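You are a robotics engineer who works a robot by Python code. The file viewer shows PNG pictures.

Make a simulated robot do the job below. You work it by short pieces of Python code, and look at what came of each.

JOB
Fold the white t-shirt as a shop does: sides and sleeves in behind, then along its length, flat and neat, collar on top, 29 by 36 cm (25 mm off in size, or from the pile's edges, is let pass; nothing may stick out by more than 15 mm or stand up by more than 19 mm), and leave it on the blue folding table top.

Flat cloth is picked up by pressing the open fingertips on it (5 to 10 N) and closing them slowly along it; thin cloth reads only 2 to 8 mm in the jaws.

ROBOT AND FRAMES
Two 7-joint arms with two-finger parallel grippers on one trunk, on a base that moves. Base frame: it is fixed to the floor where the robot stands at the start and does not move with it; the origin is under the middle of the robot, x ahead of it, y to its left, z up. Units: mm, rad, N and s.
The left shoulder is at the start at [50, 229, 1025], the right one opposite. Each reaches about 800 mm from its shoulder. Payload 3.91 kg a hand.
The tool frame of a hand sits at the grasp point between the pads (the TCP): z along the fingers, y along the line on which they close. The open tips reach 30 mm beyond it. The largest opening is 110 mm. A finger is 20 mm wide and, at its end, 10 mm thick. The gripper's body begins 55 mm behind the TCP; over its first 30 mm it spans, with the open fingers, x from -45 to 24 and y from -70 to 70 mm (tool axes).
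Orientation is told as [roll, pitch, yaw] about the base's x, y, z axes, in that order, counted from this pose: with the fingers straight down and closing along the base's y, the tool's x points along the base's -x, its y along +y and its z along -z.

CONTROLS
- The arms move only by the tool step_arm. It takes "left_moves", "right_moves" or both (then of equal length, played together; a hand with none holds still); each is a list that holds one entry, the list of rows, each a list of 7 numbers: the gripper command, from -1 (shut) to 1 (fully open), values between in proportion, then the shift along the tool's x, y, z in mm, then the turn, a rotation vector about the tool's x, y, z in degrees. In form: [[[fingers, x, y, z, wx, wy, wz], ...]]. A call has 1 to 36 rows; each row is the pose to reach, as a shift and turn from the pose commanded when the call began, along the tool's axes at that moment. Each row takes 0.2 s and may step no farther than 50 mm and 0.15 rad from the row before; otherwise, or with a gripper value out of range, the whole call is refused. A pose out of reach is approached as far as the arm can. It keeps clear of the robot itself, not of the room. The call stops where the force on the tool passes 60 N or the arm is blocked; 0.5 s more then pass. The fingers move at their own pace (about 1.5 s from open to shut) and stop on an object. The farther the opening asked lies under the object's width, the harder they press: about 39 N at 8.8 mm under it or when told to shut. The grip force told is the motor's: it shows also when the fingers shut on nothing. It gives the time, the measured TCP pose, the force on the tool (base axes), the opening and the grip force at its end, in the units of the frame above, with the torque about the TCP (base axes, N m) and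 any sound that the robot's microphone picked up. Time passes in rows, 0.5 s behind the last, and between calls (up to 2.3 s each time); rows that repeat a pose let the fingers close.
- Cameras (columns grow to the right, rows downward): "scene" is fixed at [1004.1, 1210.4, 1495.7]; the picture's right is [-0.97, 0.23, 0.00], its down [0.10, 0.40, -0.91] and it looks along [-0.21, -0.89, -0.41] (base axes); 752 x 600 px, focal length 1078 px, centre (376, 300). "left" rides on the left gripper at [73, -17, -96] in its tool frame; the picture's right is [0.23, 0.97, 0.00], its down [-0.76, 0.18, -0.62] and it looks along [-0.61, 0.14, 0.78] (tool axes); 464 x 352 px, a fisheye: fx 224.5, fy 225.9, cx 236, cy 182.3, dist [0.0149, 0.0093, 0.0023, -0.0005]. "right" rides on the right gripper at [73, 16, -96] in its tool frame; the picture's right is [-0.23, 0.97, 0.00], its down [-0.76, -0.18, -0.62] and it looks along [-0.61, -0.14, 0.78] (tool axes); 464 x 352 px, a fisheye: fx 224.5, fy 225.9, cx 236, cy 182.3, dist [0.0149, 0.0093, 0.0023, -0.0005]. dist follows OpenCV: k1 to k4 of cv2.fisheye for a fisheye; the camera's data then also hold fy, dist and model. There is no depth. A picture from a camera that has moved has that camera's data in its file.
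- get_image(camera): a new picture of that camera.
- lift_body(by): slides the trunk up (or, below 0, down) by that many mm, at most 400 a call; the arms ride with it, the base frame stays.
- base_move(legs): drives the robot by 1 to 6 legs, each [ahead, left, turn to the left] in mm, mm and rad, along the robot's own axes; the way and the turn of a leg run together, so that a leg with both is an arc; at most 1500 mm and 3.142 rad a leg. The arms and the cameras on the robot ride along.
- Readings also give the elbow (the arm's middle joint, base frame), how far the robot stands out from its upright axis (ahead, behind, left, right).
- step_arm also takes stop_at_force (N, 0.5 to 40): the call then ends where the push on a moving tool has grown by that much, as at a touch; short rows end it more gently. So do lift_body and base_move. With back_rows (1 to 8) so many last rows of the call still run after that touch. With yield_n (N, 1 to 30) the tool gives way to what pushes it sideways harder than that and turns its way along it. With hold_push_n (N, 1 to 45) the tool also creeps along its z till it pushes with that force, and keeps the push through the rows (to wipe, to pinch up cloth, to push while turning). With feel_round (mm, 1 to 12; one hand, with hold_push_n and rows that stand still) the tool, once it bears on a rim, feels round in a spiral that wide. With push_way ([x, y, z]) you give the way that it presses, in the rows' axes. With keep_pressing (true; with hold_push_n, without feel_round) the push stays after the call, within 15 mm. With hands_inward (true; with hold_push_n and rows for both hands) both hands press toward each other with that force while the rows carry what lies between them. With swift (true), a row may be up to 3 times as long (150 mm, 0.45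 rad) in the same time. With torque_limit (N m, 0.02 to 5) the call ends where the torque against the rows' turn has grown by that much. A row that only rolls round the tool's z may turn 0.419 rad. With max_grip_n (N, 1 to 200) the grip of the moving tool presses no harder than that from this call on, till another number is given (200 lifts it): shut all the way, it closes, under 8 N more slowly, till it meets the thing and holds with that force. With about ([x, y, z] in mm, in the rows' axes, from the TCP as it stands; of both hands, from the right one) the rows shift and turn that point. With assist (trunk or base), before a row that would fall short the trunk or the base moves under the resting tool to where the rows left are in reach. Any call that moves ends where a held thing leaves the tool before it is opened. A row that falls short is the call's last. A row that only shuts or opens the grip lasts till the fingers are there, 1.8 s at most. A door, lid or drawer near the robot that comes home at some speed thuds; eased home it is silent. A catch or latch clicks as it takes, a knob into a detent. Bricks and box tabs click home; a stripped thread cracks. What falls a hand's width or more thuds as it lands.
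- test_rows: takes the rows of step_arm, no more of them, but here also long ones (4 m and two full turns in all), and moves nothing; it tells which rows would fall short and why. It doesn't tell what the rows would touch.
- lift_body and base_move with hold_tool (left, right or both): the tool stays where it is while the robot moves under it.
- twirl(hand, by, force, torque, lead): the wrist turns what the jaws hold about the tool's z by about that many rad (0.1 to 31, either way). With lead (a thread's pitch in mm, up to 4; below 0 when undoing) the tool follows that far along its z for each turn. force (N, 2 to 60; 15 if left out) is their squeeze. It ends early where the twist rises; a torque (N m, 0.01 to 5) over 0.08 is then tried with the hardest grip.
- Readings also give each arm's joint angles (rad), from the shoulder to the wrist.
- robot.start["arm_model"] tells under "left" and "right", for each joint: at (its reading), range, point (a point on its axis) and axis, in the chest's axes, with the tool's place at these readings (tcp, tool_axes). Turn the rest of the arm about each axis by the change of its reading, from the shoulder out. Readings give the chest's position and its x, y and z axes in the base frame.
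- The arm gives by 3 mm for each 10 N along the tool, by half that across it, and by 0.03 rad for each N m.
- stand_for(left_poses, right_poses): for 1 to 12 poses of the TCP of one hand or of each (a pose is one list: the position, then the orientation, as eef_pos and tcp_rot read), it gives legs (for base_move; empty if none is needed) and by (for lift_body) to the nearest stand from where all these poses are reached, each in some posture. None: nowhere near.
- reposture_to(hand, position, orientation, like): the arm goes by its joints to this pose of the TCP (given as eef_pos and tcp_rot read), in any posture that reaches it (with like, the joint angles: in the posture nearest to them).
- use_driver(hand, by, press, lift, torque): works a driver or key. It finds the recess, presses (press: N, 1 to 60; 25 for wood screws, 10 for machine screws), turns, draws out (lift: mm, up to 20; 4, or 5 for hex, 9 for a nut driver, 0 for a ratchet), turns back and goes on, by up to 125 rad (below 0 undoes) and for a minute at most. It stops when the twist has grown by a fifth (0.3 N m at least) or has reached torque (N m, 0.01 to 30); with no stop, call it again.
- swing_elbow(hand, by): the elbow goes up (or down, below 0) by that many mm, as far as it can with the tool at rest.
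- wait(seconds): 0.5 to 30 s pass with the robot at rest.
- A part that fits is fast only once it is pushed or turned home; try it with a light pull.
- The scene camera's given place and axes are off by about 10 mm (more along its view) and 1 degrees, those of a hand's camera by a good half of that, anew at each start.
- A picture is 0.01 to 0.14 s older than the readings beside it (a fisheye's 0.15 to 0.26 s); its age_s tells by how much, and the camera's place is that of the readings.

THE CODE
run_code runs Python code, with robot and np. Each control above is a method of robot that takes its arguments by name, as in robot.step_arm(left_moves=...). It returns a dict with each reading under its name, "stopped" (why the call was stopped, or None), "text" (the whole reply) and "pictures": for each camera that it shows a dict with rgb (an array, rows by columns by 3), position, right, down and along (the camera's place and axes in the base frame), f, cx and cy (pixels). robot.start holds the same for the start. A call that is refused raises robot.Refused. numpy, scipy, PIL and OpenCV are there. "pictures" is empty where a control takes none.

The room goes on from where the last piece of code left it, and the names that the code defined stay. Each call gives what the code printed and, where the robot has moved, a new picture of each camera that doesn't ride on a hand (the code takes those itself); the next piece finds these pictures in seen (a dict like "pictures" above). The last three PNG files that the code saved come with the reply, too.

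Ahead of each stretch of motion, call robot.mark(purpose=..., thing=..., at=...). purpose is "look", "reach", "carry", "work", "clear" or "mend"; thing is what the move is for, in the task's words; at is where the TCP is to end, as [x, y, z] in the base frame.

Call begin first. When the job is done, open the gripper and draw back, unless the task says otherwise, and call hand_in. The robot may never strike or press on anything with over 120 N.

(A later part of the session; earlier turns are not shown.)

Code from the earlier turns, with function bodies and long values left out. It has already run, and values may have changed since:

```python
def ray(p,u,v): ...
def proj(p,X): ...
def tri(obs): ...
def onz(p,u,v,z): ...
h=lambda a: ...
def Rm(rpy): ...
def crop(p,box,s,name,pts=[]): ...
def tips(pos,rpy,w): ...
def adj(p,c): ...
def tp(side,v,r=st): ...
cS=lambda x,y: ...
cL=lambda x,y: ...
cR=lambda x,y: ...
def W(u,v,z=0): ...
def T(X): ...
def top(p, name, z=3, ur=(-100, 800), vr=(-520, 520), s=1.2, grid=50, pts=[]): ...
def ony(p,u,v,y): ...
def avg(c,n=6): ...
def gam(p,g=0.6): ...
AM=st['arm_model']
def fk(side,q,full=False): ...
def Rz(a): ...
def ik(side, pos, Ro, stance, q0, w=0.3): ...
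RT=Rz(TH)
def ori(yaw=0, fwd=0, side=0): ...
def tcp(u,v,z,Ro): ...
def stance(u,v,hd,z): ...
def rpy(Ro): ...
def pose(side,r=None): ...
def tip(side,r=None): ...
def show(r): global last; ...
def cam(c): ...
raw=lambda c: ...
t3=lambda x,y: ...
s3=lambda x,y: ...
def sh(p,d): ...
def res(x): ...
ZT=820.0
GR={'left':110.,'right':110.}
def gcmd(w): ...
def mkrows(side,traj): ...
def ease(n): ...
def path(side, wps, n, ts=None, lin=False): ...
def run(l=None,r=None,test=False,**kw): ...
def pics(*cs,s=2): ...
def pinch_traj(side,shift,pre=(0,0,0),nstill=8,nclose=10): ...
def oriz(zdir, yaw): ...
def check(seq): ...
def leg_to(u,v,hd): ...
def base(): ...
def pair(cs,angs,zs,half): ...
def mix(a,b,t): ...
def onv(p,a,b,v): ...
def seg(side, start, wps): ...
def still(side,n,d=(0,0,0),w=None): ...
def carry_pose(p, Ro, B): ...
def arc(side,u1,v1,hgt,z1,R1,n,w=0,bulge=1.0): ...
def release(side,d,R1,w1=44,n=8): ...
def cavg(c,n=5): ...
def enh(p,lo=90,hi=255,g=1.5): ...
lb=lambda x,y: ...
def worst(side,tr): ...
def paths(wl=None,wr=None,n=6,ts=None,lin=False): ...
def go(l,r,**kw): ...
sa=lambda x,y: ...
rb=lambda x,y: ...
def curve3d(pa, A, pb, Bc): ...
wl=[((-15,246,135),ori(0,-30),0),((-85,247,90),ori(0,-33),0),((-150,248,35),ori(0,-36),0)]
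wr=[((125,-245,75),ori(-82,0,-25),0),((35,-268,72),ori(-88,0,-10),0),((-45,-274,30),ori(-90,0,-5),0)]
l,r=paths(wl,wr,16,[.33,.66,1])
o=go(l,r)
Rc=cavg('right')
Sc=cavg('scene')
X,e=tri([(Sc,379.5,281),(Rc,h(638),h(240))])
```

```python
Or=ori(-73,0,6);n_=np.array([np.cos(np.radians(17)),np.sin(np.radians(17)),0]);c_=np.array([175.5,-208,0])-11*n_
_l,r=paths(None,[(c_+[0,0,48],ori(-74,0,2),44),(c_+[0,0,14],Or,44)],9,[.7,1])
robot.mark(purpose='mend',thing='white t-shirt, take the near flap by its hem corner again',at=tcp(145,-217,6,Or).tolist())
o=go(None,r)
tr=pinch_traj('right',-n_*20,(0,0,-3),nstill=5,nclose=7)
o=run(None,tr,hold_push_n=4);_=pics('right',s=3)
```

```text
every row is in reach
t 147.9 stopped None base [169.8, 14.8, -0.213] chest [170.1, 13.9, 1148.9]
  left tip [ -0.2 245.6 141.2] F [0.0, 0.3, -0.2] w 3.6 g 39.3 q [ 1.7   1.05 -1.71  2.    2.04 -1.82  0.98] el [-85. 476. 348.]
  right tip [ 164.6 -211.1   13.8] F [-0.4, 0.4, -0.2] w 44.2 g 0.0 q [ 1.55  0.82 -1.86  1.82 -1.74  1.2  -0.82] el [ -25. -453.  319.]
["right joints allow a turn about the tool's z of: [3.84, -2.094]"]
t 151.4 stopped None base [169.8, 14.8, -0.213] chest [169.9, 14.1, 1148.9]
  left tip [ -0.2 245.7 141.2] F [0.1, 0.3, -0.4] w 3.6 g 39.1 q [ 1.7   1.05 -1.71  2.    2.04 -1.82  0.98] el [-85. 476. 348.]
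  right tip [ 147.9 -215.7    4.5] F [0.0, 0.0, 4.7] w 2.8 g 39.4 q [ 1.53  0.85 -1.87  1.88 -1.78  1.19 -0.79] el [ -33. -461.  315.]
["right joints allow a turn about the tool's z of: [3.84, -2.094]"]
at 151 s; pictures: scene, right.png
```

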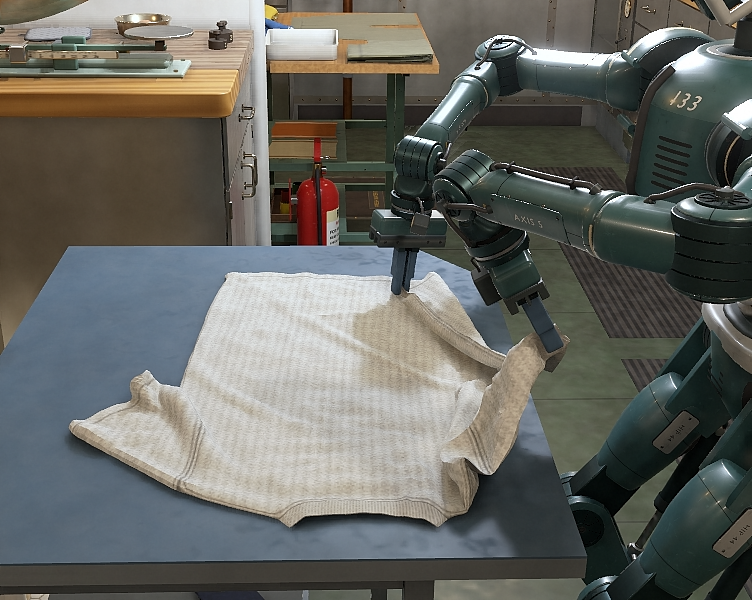

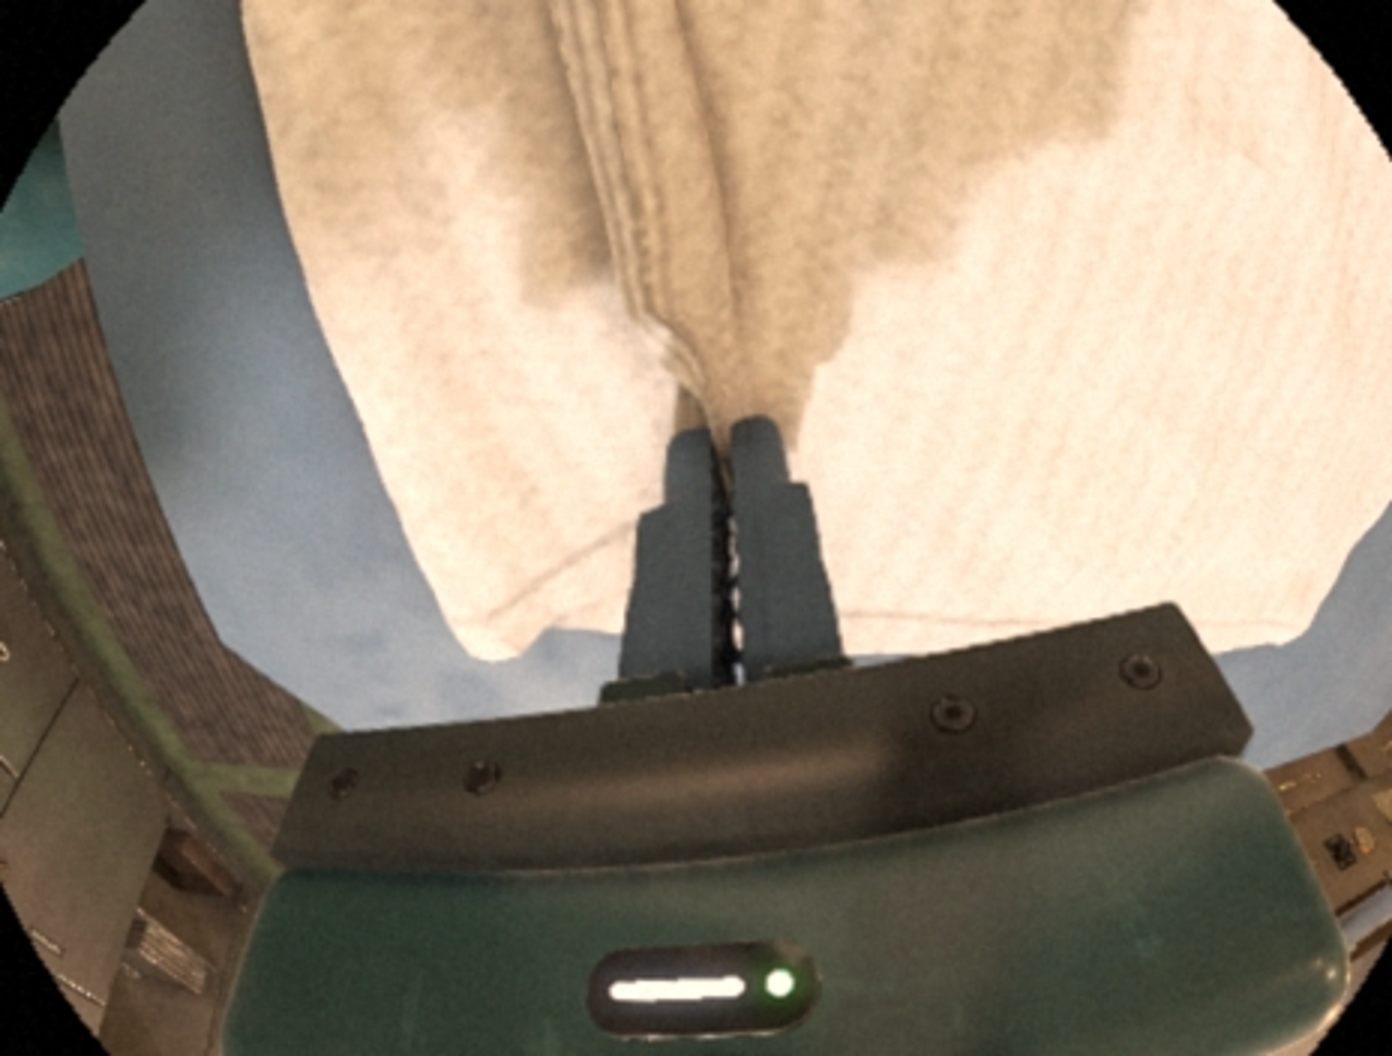

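```python
wl=[((-35,246,122),ori(0,-30),0),((-95,247,82),ori(0,-33),0),((-158,248,32),ori(0,-37),0)]
wr=[((112,-240,55),ori(-80,0,0),0),((40,-263,58),ori(-87,0,-2),0),((-32,-272,24),ori(-90,0,-3),0)]
l,r=paths(wl,wr,16,[.33,.66,1])
robot.mark(purpose='mend',thing='white t-shirt, open the near flap out flat',at=tcp(-158,248,32,ori(0,-37)).tolist())
o=go(l,r);_=pics('left','right');top(cam('scene'),'a.png',z=5)
```

```text
every row is in reach
t 155.1 stopped None base [169.8, 14.8, -0.213] chest [170.1, 13.9, 1149.8]
  left tip [-158.2  247.1   32.2] F [0.3, -1.1, 0.1] w 3.6 g 38.9 q [ 1.38  1.26 -1.9   2.4   1.74 -1.55  1.1 ] el [-147.  507.  302.]
  right tip [ -32.8 -272.6   22.8] F [-0.2, 2.0, -0.1] w 2.8 g 38.8 q [ 1.55  1.29 -1.93  2.44 -1.83  1.35 -0.4 ] el [-148. -534.  320.]
["left joints allow a turn about the tool's z of: [4.014, -1.92]", "right joints allow a turn about the tool's z of: [3.316, -2.618]"]
at 155 s; pictures: scene, left.png, right.png, a.png
```

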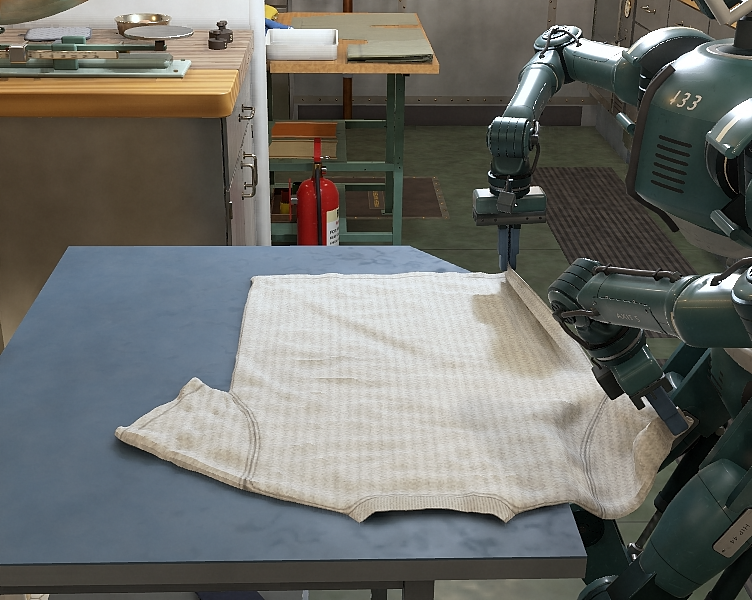

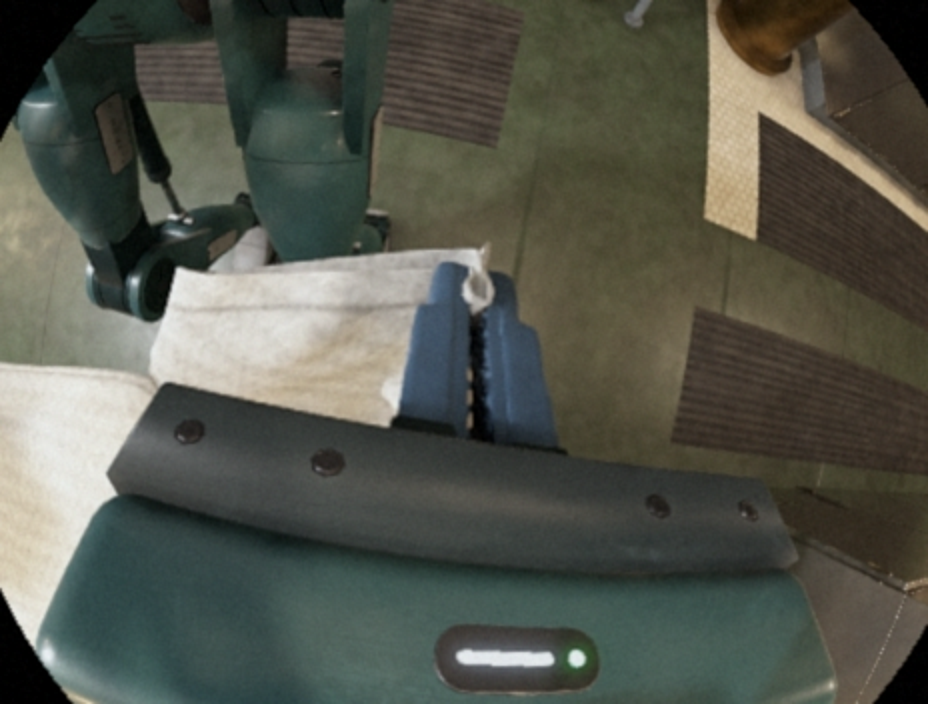

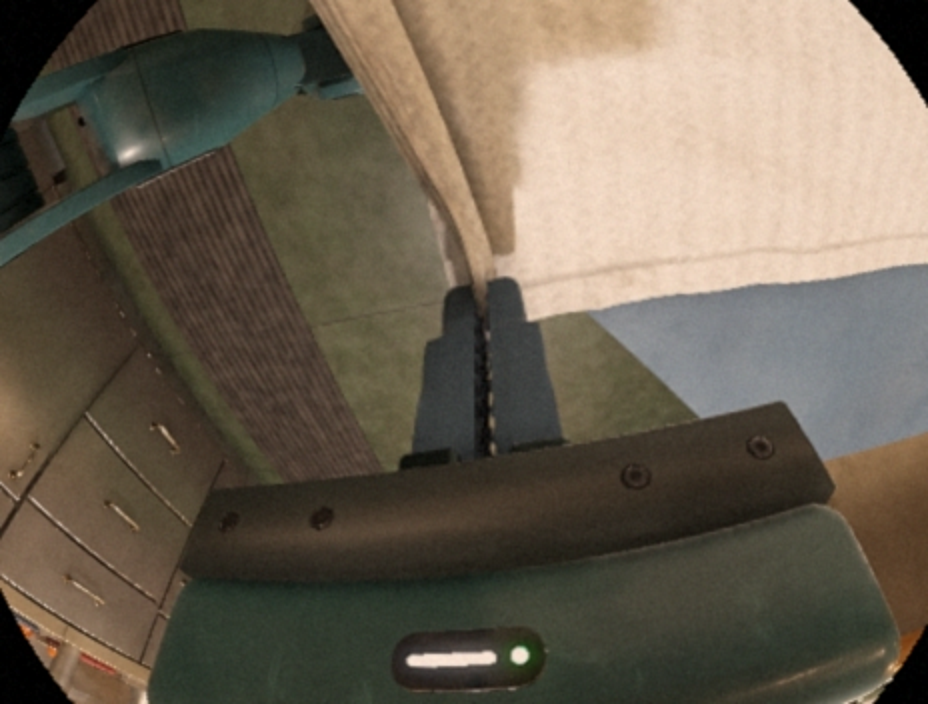

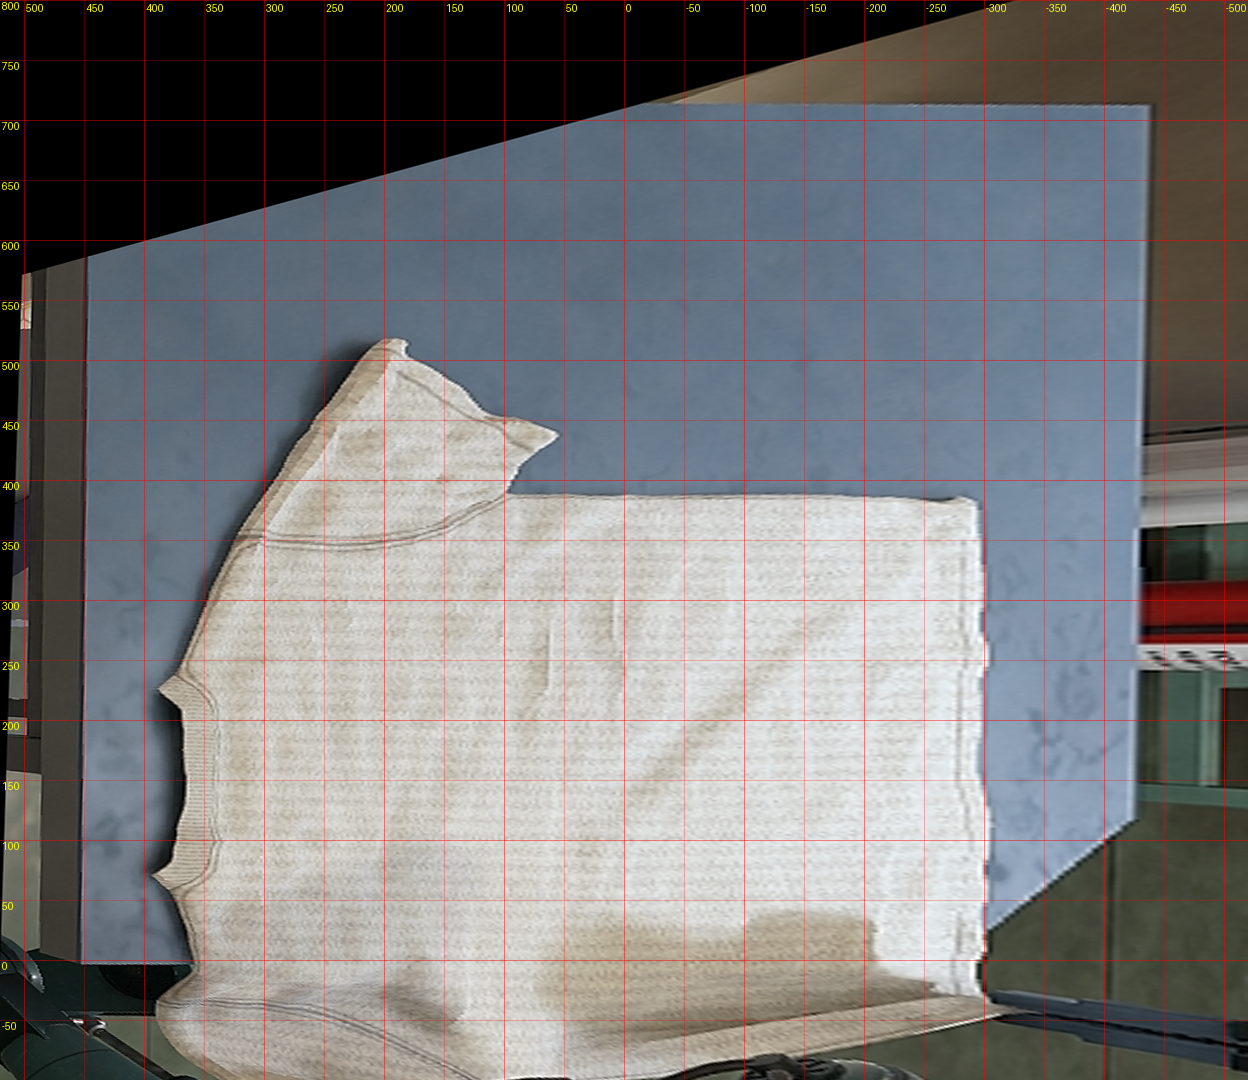

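```python
wl=[((-100,240,118),ori(0,-35),0),((0,235,155),ori(0,-35),0),((88,233,108),ori(0,-38),0),((138,232,28),ori(0,-40),0)]
wr=[((-18,-272,44),ori(-90,0,-3),0),((8,-272,50),ori(-90,0,-5),0),((33,-272,34),ori(-90,0,-5),0),((46,-272,12),ori(-90,0,-5),0)]
l,r=paths(wl,wr,20,[.27,.53,.77,1])
robot.mark(purpose='work',thing='white t-shirt, fold the near side in',at=tcp(138,232,28,ori(0,-40)).tolist())
o=go(l,r);_=pics('left','right');top(cam('scene'),'a.png',z=8)
```

```text
every row is in reach
t 159.7 stopped None base [169.8, 14.8, -0.213] chest [169.8, 13.9, 1150.3]
  left tip [137.3 231.9  27.3] F [-0.2, 0.1, 0.5] w 3.6 g 39.7 q [ 1.47  0.52 -1.87  1.04  2.   -1.84  0.51] el [ 22. 355. 296.]
  right tip [  46.5 -273.    12.1] F [-0.2, 0.5, 0.7] w 2.8 g 39.2 q [ 1.56  1.1  -1.91  2.12 -1.68  1.33 -0.55] el [ -94. -510.  322.]
["left joints allow a turn about the tool's z of: [3.491, -2.618]", "right joints allow a turn about the tool's z of: [3.491, -2.443]"]
at 161 s; pictures: scene, left.png, right.png, a.png
```

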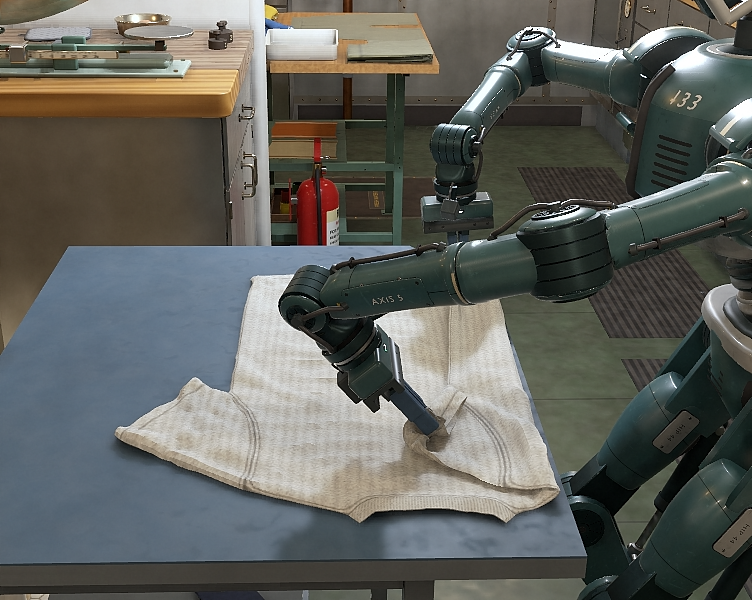

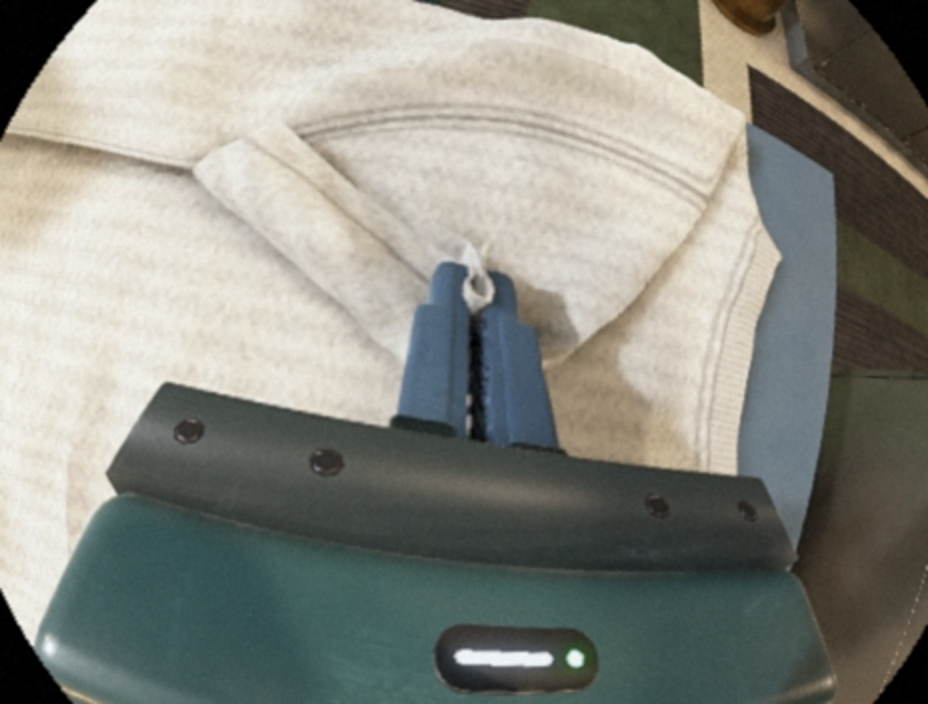

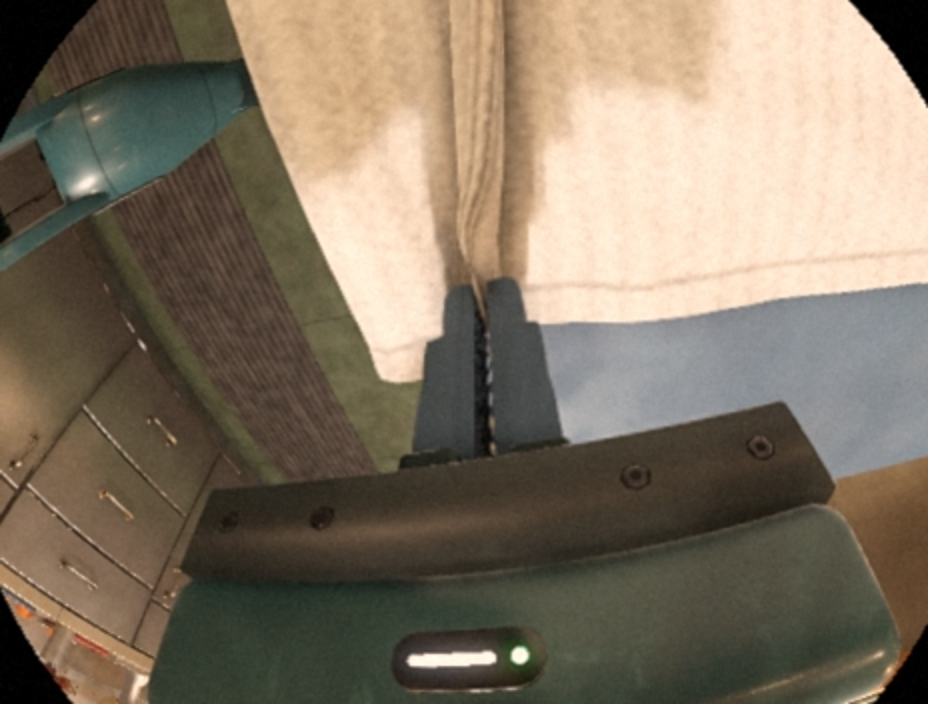

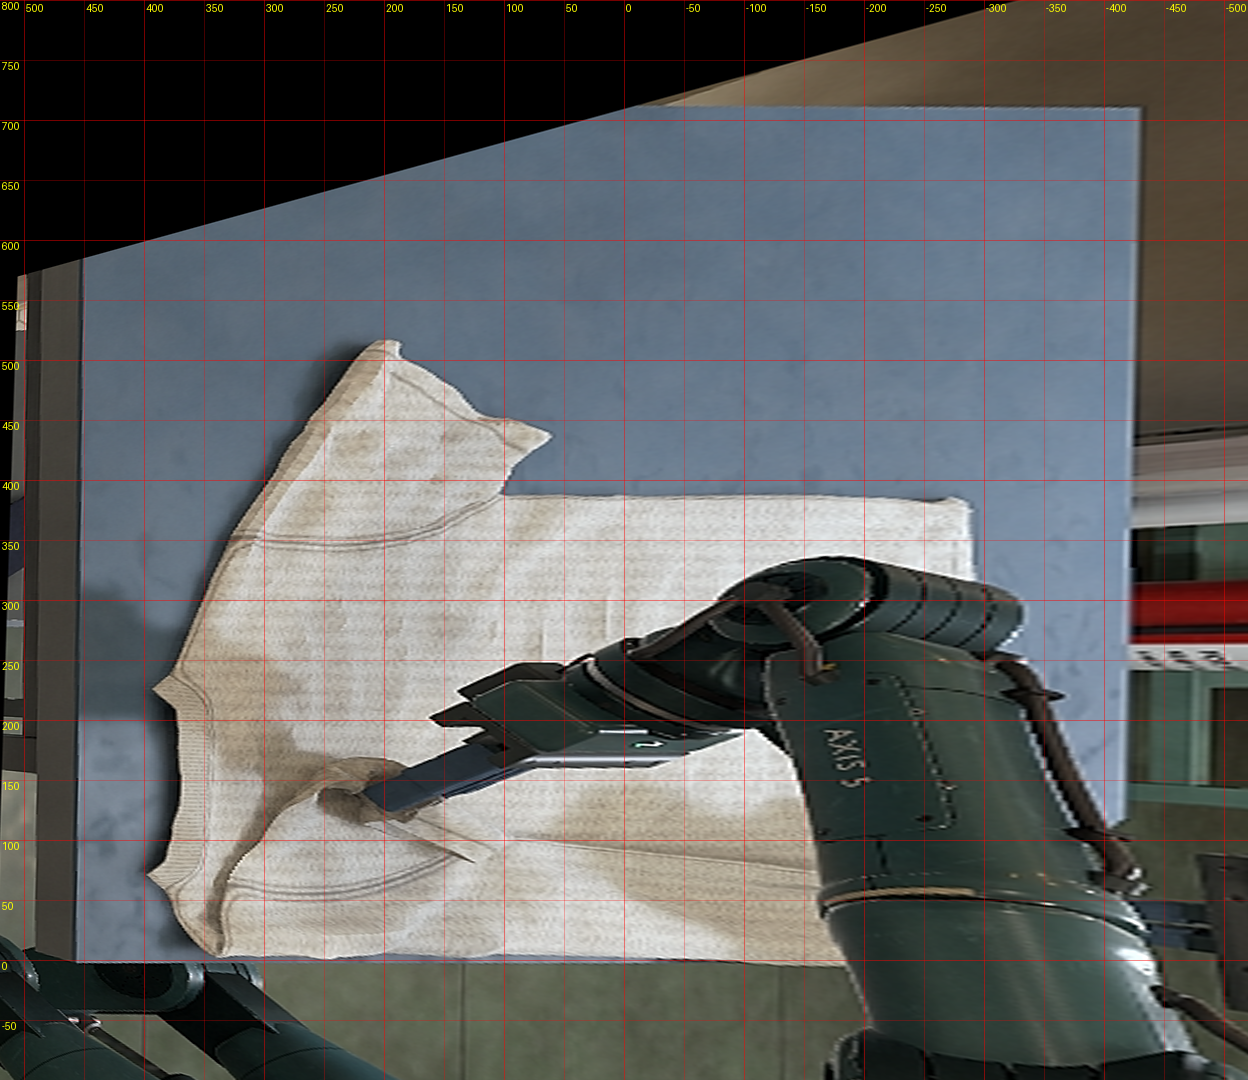

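```python
p=tip('right');Or=ori(-90,0,-44)
r=path('right',[(p+[3,0,1],Or,0)],7)
q=r[-1][0];r+=[(q+[1,0,3],Or,16),(q+[4,0,4],Or,16),(q+[14,0,4],Or,16),(q+[28,0,4],Or,16),(q+[44,0,8],Or,16),(q+[58,0,22],ori(-90,0,-41),18),(q+[70,0,45],ori(-90,0,-34),24),(q+[78,0,65],ori(-90,0,-27),30),(q+[82,0,75],ori(-90,0,-22),34)]
p=tip('left');Ol=pose('left')[1]
l=[(p,Ol,0)]*5+[(p+[0,0,1],Ol,18),(p+[1,0,2],Ol,30),(p+[3,0,4],Ol,36)]+[(p+np.array([3,0,4])+np.array([38,0,66])*t,ori(0,-40+22*t*t),36) for t in ease(8)]
robot.mark(purpose='clear',thing='white t-shirt, let go of the near side',at=tcp(*l[-1][0],l[-1][1]).tolist())
print(len(l),len(r),worst('left',l),worst('right',r))
o=go(l,r);_=pics('left','right');top(cam('scene'),'a.png',z=8)
```

```text
16 16 0.5762041669871996 0.8927339760494148
every row is in reach
t 164.4 stopped None base [169.8, 14.8, -0.213] chest [170.3, 13.9, 1151.1]
  left tip [179.6 231.6  97.7] F [0.0, 0.5, -0.4] w 36.1 g 0.0 q [ 1.66  0.67 -1.8   1.34  1.87 -1.68  0.64] el [  1. 394. 350.]
  right tip [ 132.3 -272.1   87.8] F [-0.2, 0.6, -0.2] w 34.2 g 0.1 q [ 1.66  0.8  -1.82  1.52 -1.25  1.68 -0.86] el [ -22. -450.  346.]
["left joints allow a turn about the tool's z of: [3.665, -2.443]", "right joints allow a turn about the tool's z of: [4.014, -2.094]"]
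at 164 s; pictures: scene, left.png, right.png, a.png
```

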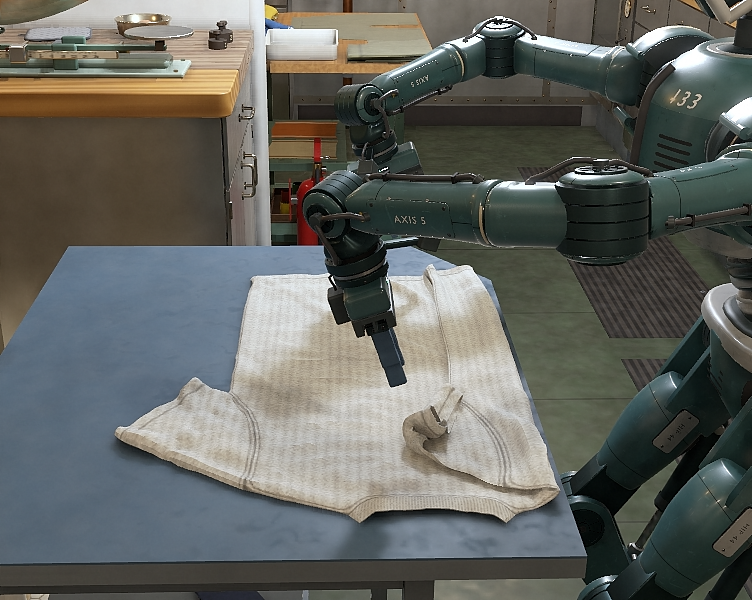

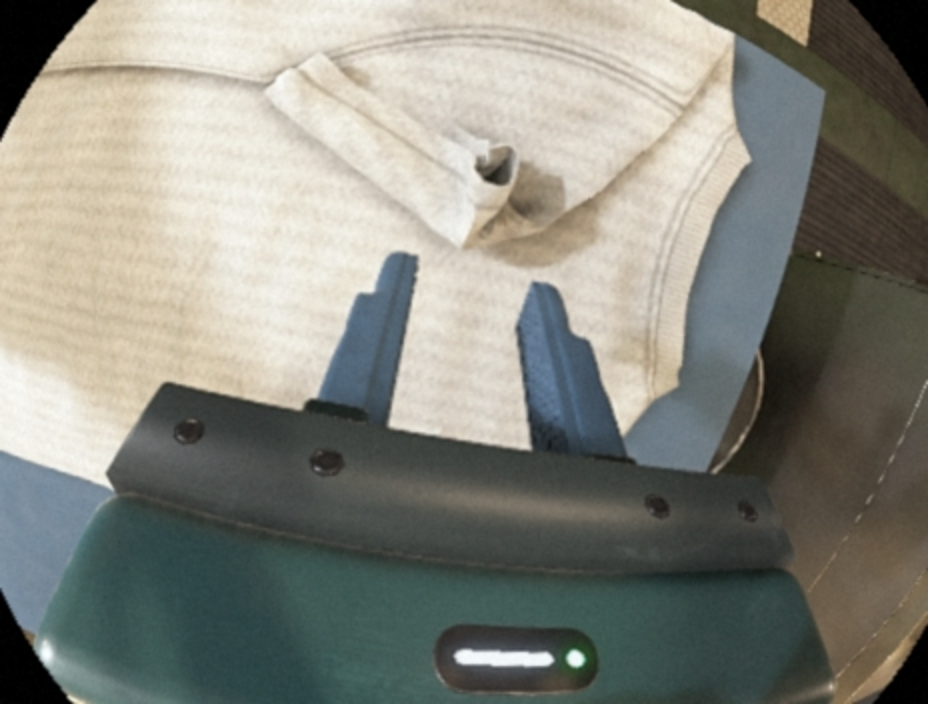

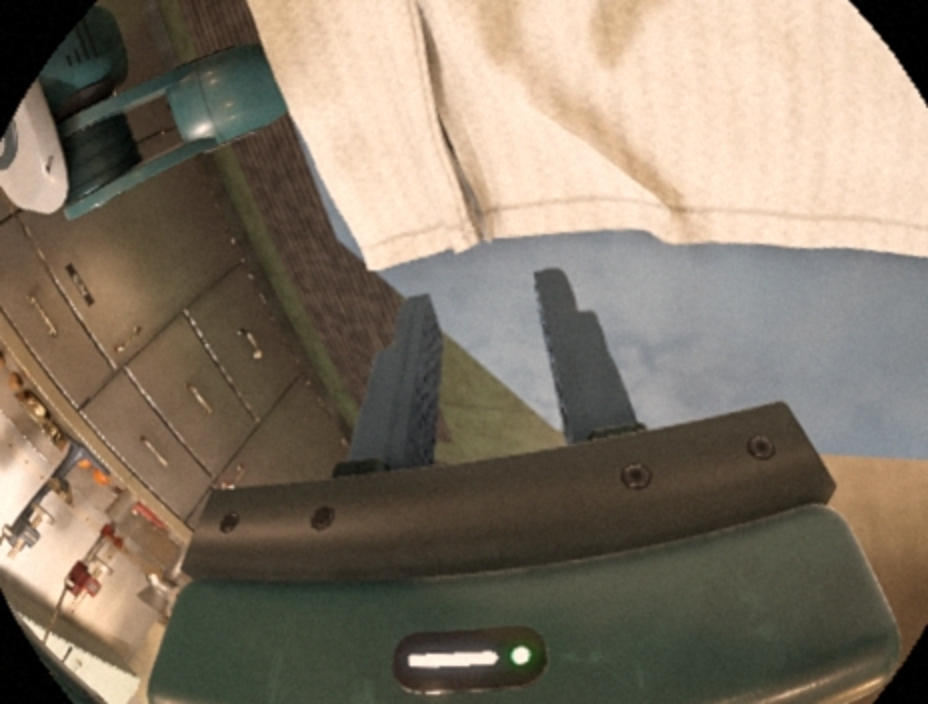

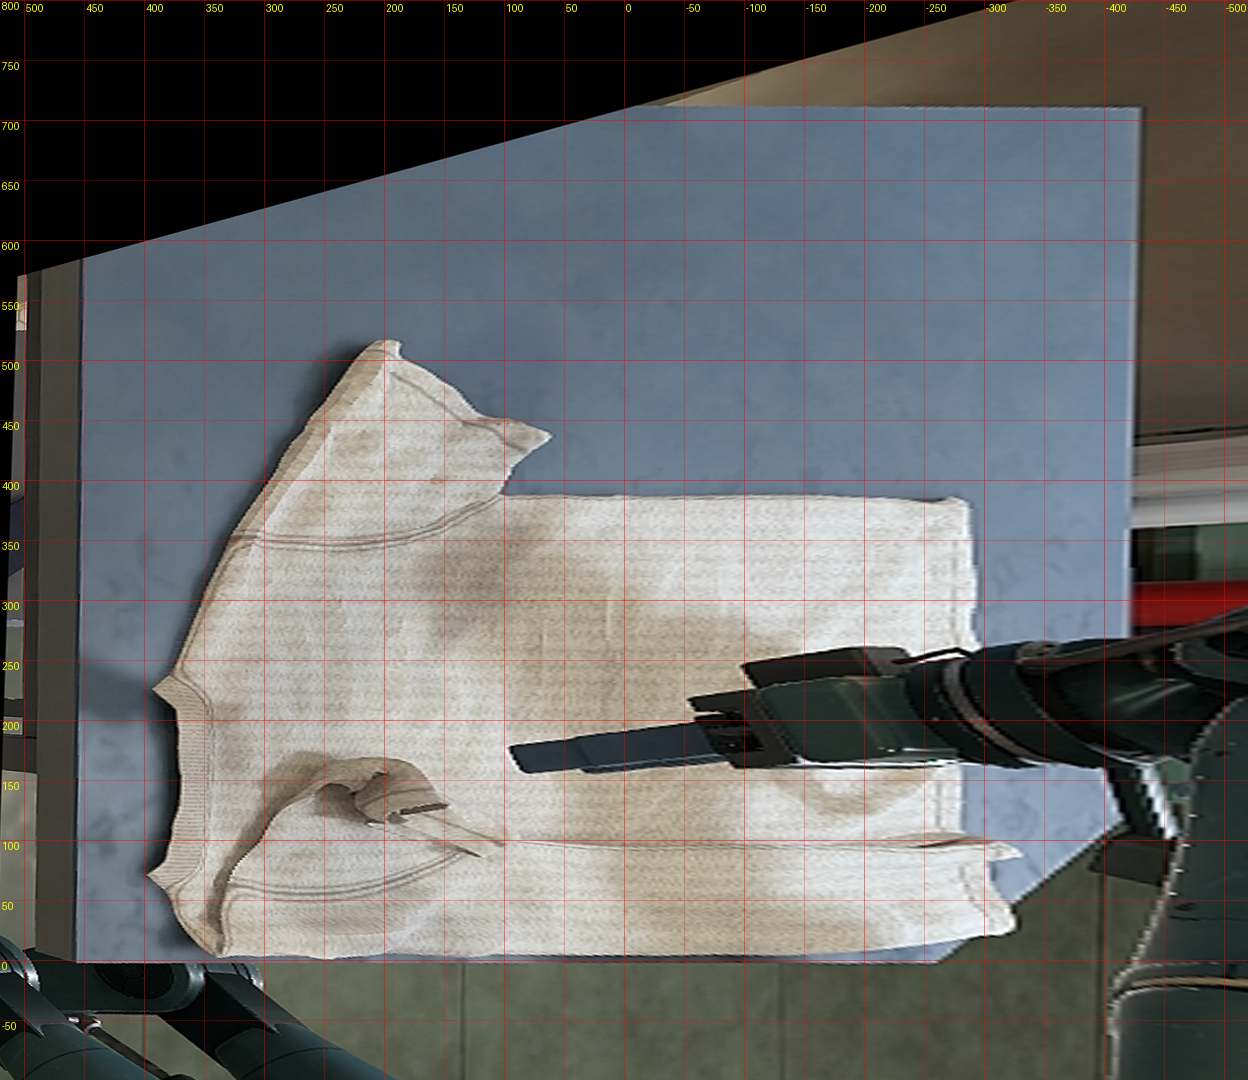

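```python
Lc=cavg('left');Sc=cavg('scene')
crop(enh(Sc,60,250,1.3),(380,365,500,485),7,'a.png')
top(enh(Lc),'b.png',z=14,ur=(-10,260),vr=(50,375),s=3,grid=25)
crop(enh(Lc),(115,10,315,150),5,'c.png')
```

```text
at 164 s; pictures: a.png, b.png, c.png
```

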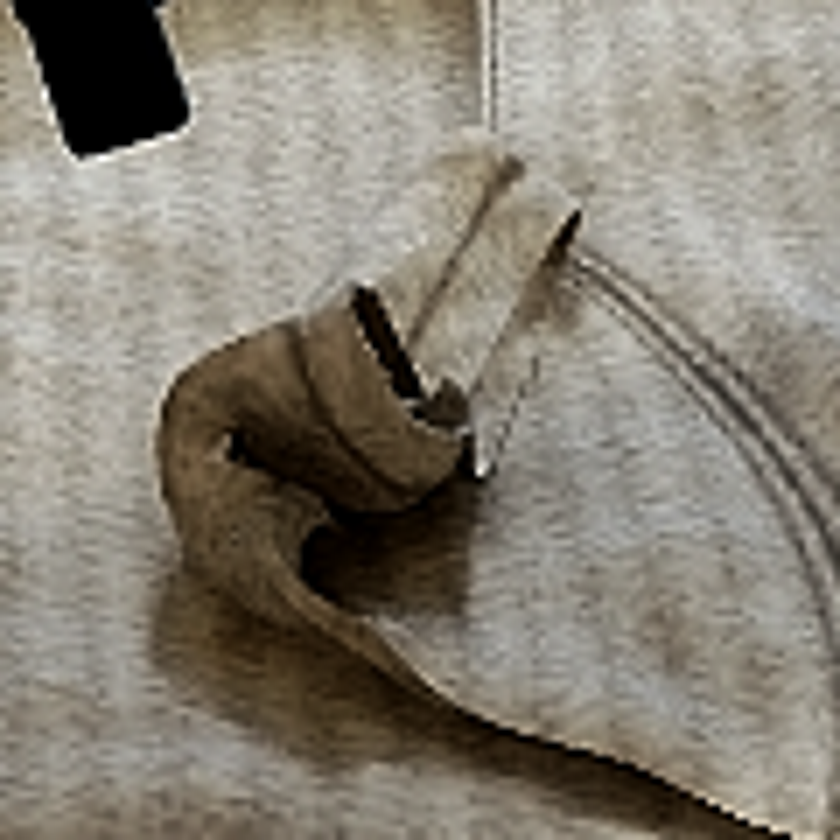

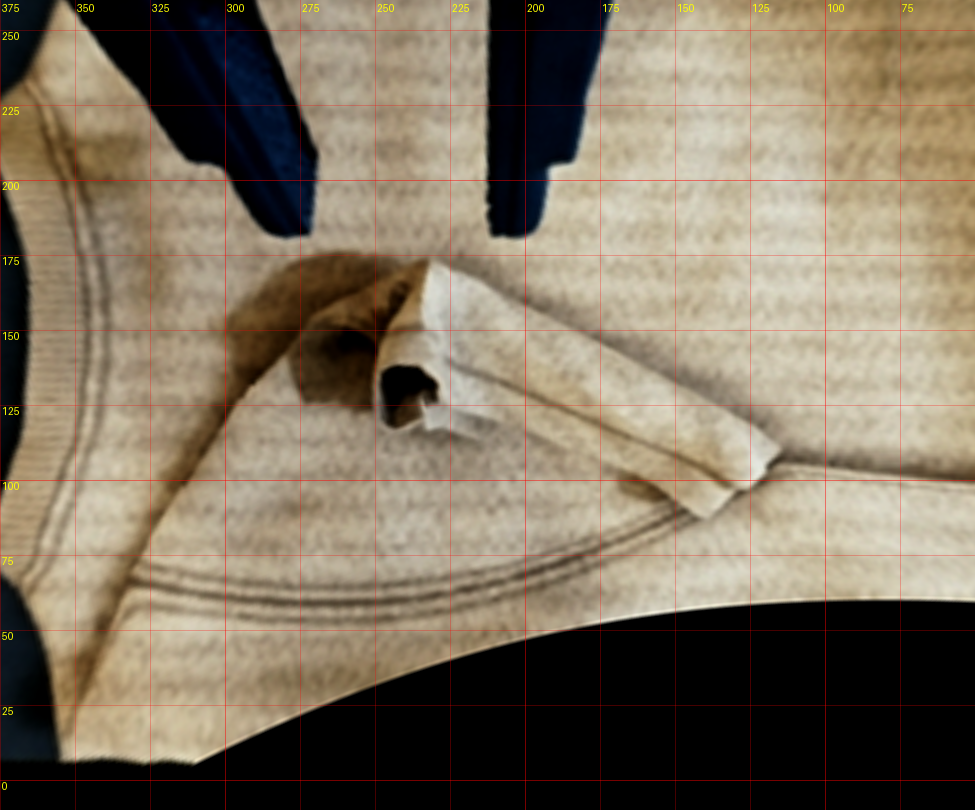

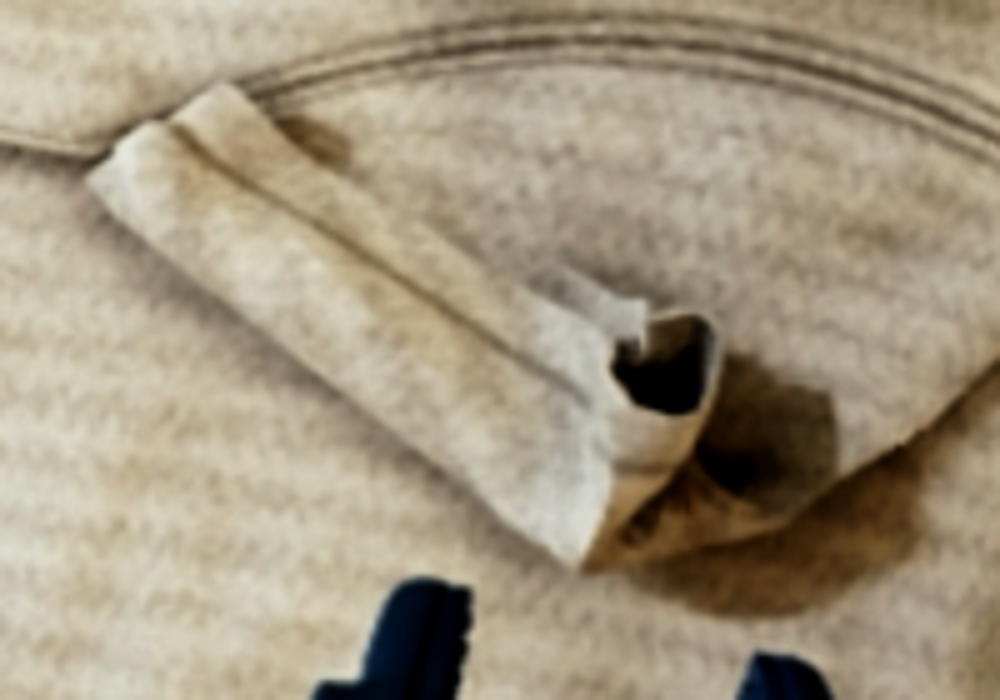

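```python
def spread_traj(side,sgn,w1=110,n=13,nstill=5,pre=-4):
    # sgn: side (tool y) of the moving finger; the other stays put
    p=tip(side)+[0,0,pre];_,Ro=pose(side);y=RT.T@Ro[:,1];w0=GR[side]
    tr=[(p,Ro,w0)]*nstill
    ws=np.linspace(14,w1,n)
    for i,w in enumerate(ws):
        wl_=w if i else w*0.8
        tr.append((p+y*sgn*(wl_-w0)/2,Ro,w))
    return tr+[tr[-1]]
Os=ori(61,0,-3)
c_=np.array([89,224,0])+8*np.array([.877,-.48,0])
l,_r=paths([(c_+[18,2,78],ori(45,-4,-2),8),(c_+[0,0,45],Os,0),(c_+[0,0,17],Os,0)],None,12,[.6,.82,1])
robot.mark(purpose='mend',thing='white t-shirt, roll the near cuff out',at=tcp(c_[0]+48,c_[1]-26,10,Os).tolist())
o=go(l,None)
o=run(spread_traj('left',-1),None,hold_push_n=5);_=pics('left');top(cam('scene'),'a.png',z=8)
```

```text
every row is in reach
t 167.5 stopped None base [169.8, 14.8, -0.213] chest [170.2, 14.0, 1149.8]
  left tip [ 96.3 220.3  15.8] F [-0.2, 0.2, -0.1] w 0.0 g 30.1 q [ 1.61  0.99 -1.95  2.05  1.4  -1.21  2.15] el [-69. 466. 331.]
  right tip [ 132.  -272.1   87.4] F [-0.5, 0.4, -0.3] w 34.2 g 0.0 q [ 1.66  0.8  -1.82  1.52 -1.25  1.68 -0.86] el [ -21. -449.  345.]
["left joints allow a turn about the tool's z of: [5.061, -0.873]"]
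t 171.4 stopped None base [169.8, 14.8, -0.213] chest [169.8, 14.0, 1149.7]
  left tip [143.5 194.4   8.8] F [-1.5, 0.9, 4.4] w 110.0 g 0.1 q [ 1.57  0.82 -1.9   1.83  1.46 -1.22  2.1 ] el [-29. 431. 324.]
  right tip [ 131.7 -272.3   88.5] F [-0.3, 0.4, -0.2] w 34.2 g 0.1 q [ 1.66  0.8  -1.82  1.52 -1.25  1.68 -0.86] el [ -22. -450.  345.]
["left joints allow a turn about the tool's z of: [5.061, -0.873]"]
at 172 s; pictures: scene, left.png, a.png
```

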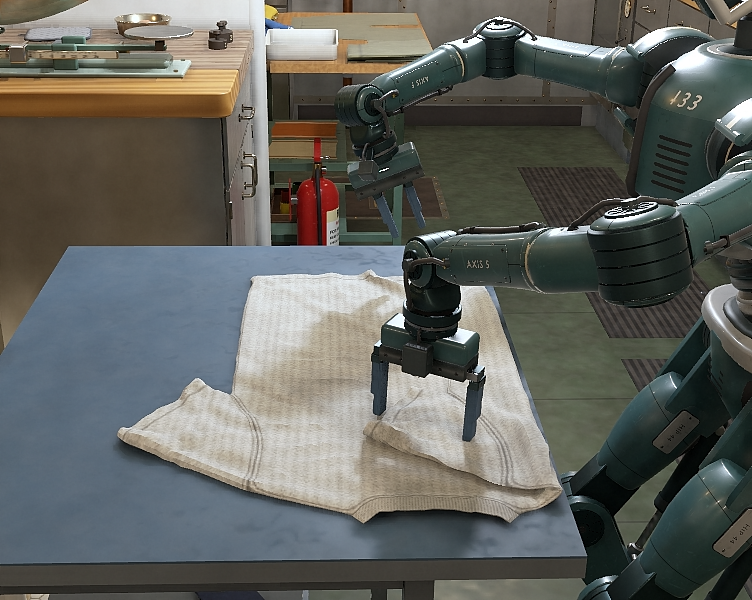

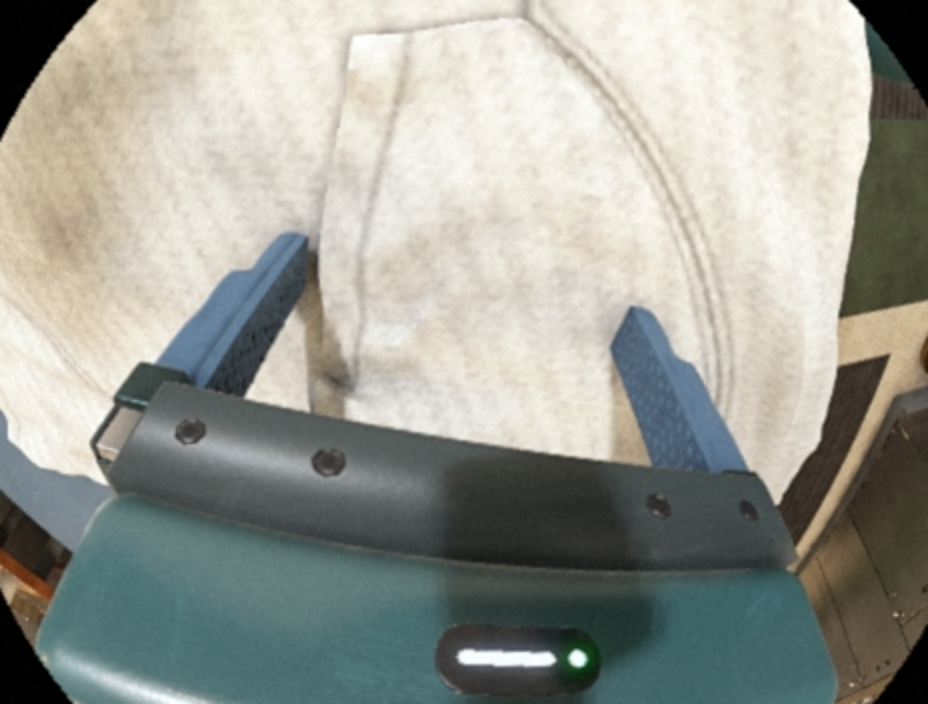

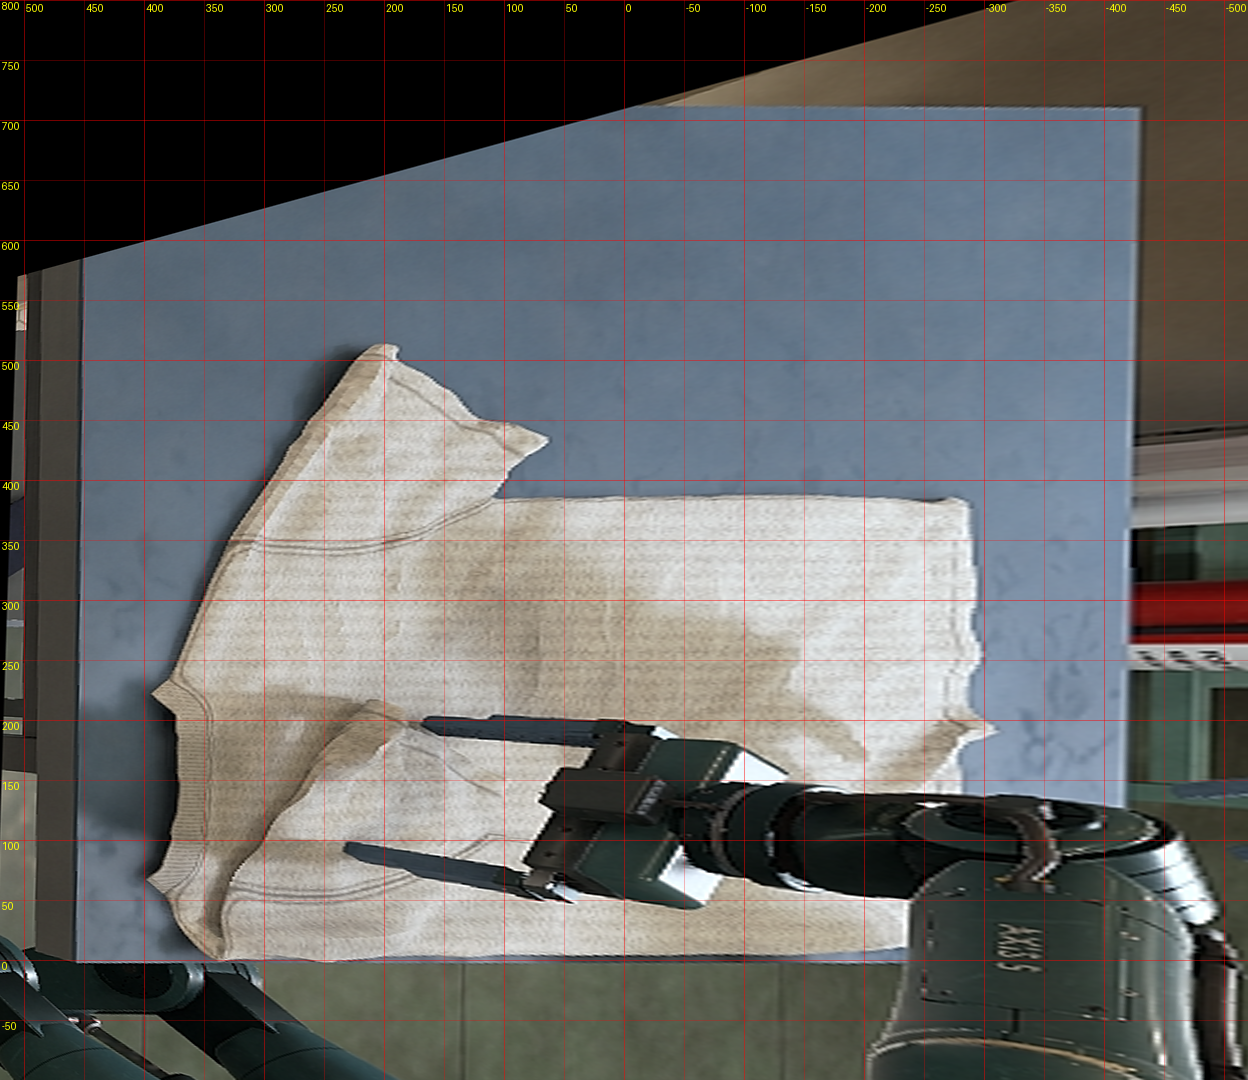

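```python
def margin(side,q):
    rg=np.array(AM[side]['range']);return np.minimum(q-rg[:,0],rg[:,1]-q).min().round(2)
qL=np.array([1.4,0.8,-1.5,1.5,1.3,-1.4,0.5]);qR=np.array([1.4,0.3,-1.6,1.5,-1.5,1.4,-2.0])
for s in [(-200,520,-20,1150),(-200,620,-30,1150),(-200,700,-45,1150),(-260,620,-15,1200),(-150,680,-45,1200),(-230,600,0,1200)]:
    B=stance(*s)
    for t in (50,):
        Ro=ori(0,0,-t)
        a=ik('left',tcp(305,462,0,Ro),Ro,B,qL);b=ik('right',tcp(95,462,0,Ro),Ro,B,qR)
        print(s,t,a[0].round(2),round(a[1]),T(a[2]).round(),'|',b[0].round(2),round(b[1]),T(b[2]).round())
```

```text
(-200, 520, -20, 1150) 50 [ 0.91  0.92 -1.29  1.7   1.76 -0.64  0.75] 0 [159. 884. 210.] | [ 1.37 -0.35 -1.98  1.49 -1.76  1.96 -1.58] 36 [ 72. 309. 265.]
(-200, 620, -30, 1150) 50 [ 0.92  0.91 -1.32  1.72  1.5  -0.54  1.11] 0 [219. 911. 209.] | [ 1.42 -0.35 -2.08  1.52 -1.83  1.96 -1.72] 5 [ 33. 363. 279.]
(-200, 700, -45, 1150) 50 [ 0.83  1.05 -1.25  1.8   1.23 -0.46  1.47] 0 [273. 919. 220.] | [ 1.37 -0.35 -2.04  1.47 -2.1   1.95 -2.02] 0 [-43. 394. 265.]
(-260, 620, -15, 1200) 50 [ 0.92  0.33 -1.15  1.02  1.71 -0.81  0.51] 0 [104. 845. 206.] | [ 1.35 -0.2  -2.15  1.35 -1.84  1.87 -1.73] 0 [ 30. 386. 303.]
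(-150, 680, -45, 1200) 50 [ 0.48  1.   -1.02  1.88  0.92 -0.46  1.58] 0 [291. 919. 224.] | [ 1.25 -0.35 -2.15  1.54 -2.14  1.96 -1.86] 0 [ -1. 381. 278.]
(-230, 600, 0, 1200) 50 [ 0.95  0.02 -1.18  0.82  1.69 -0.9   0.38] 0 [ 78. 816. 207.] | [ 1.35  0.04 -2.13  1.63 -1.73  1.89 -1.41] 0 [120. 377. 300.]
at 172 s; pictures: none, as the robot has not moved
```

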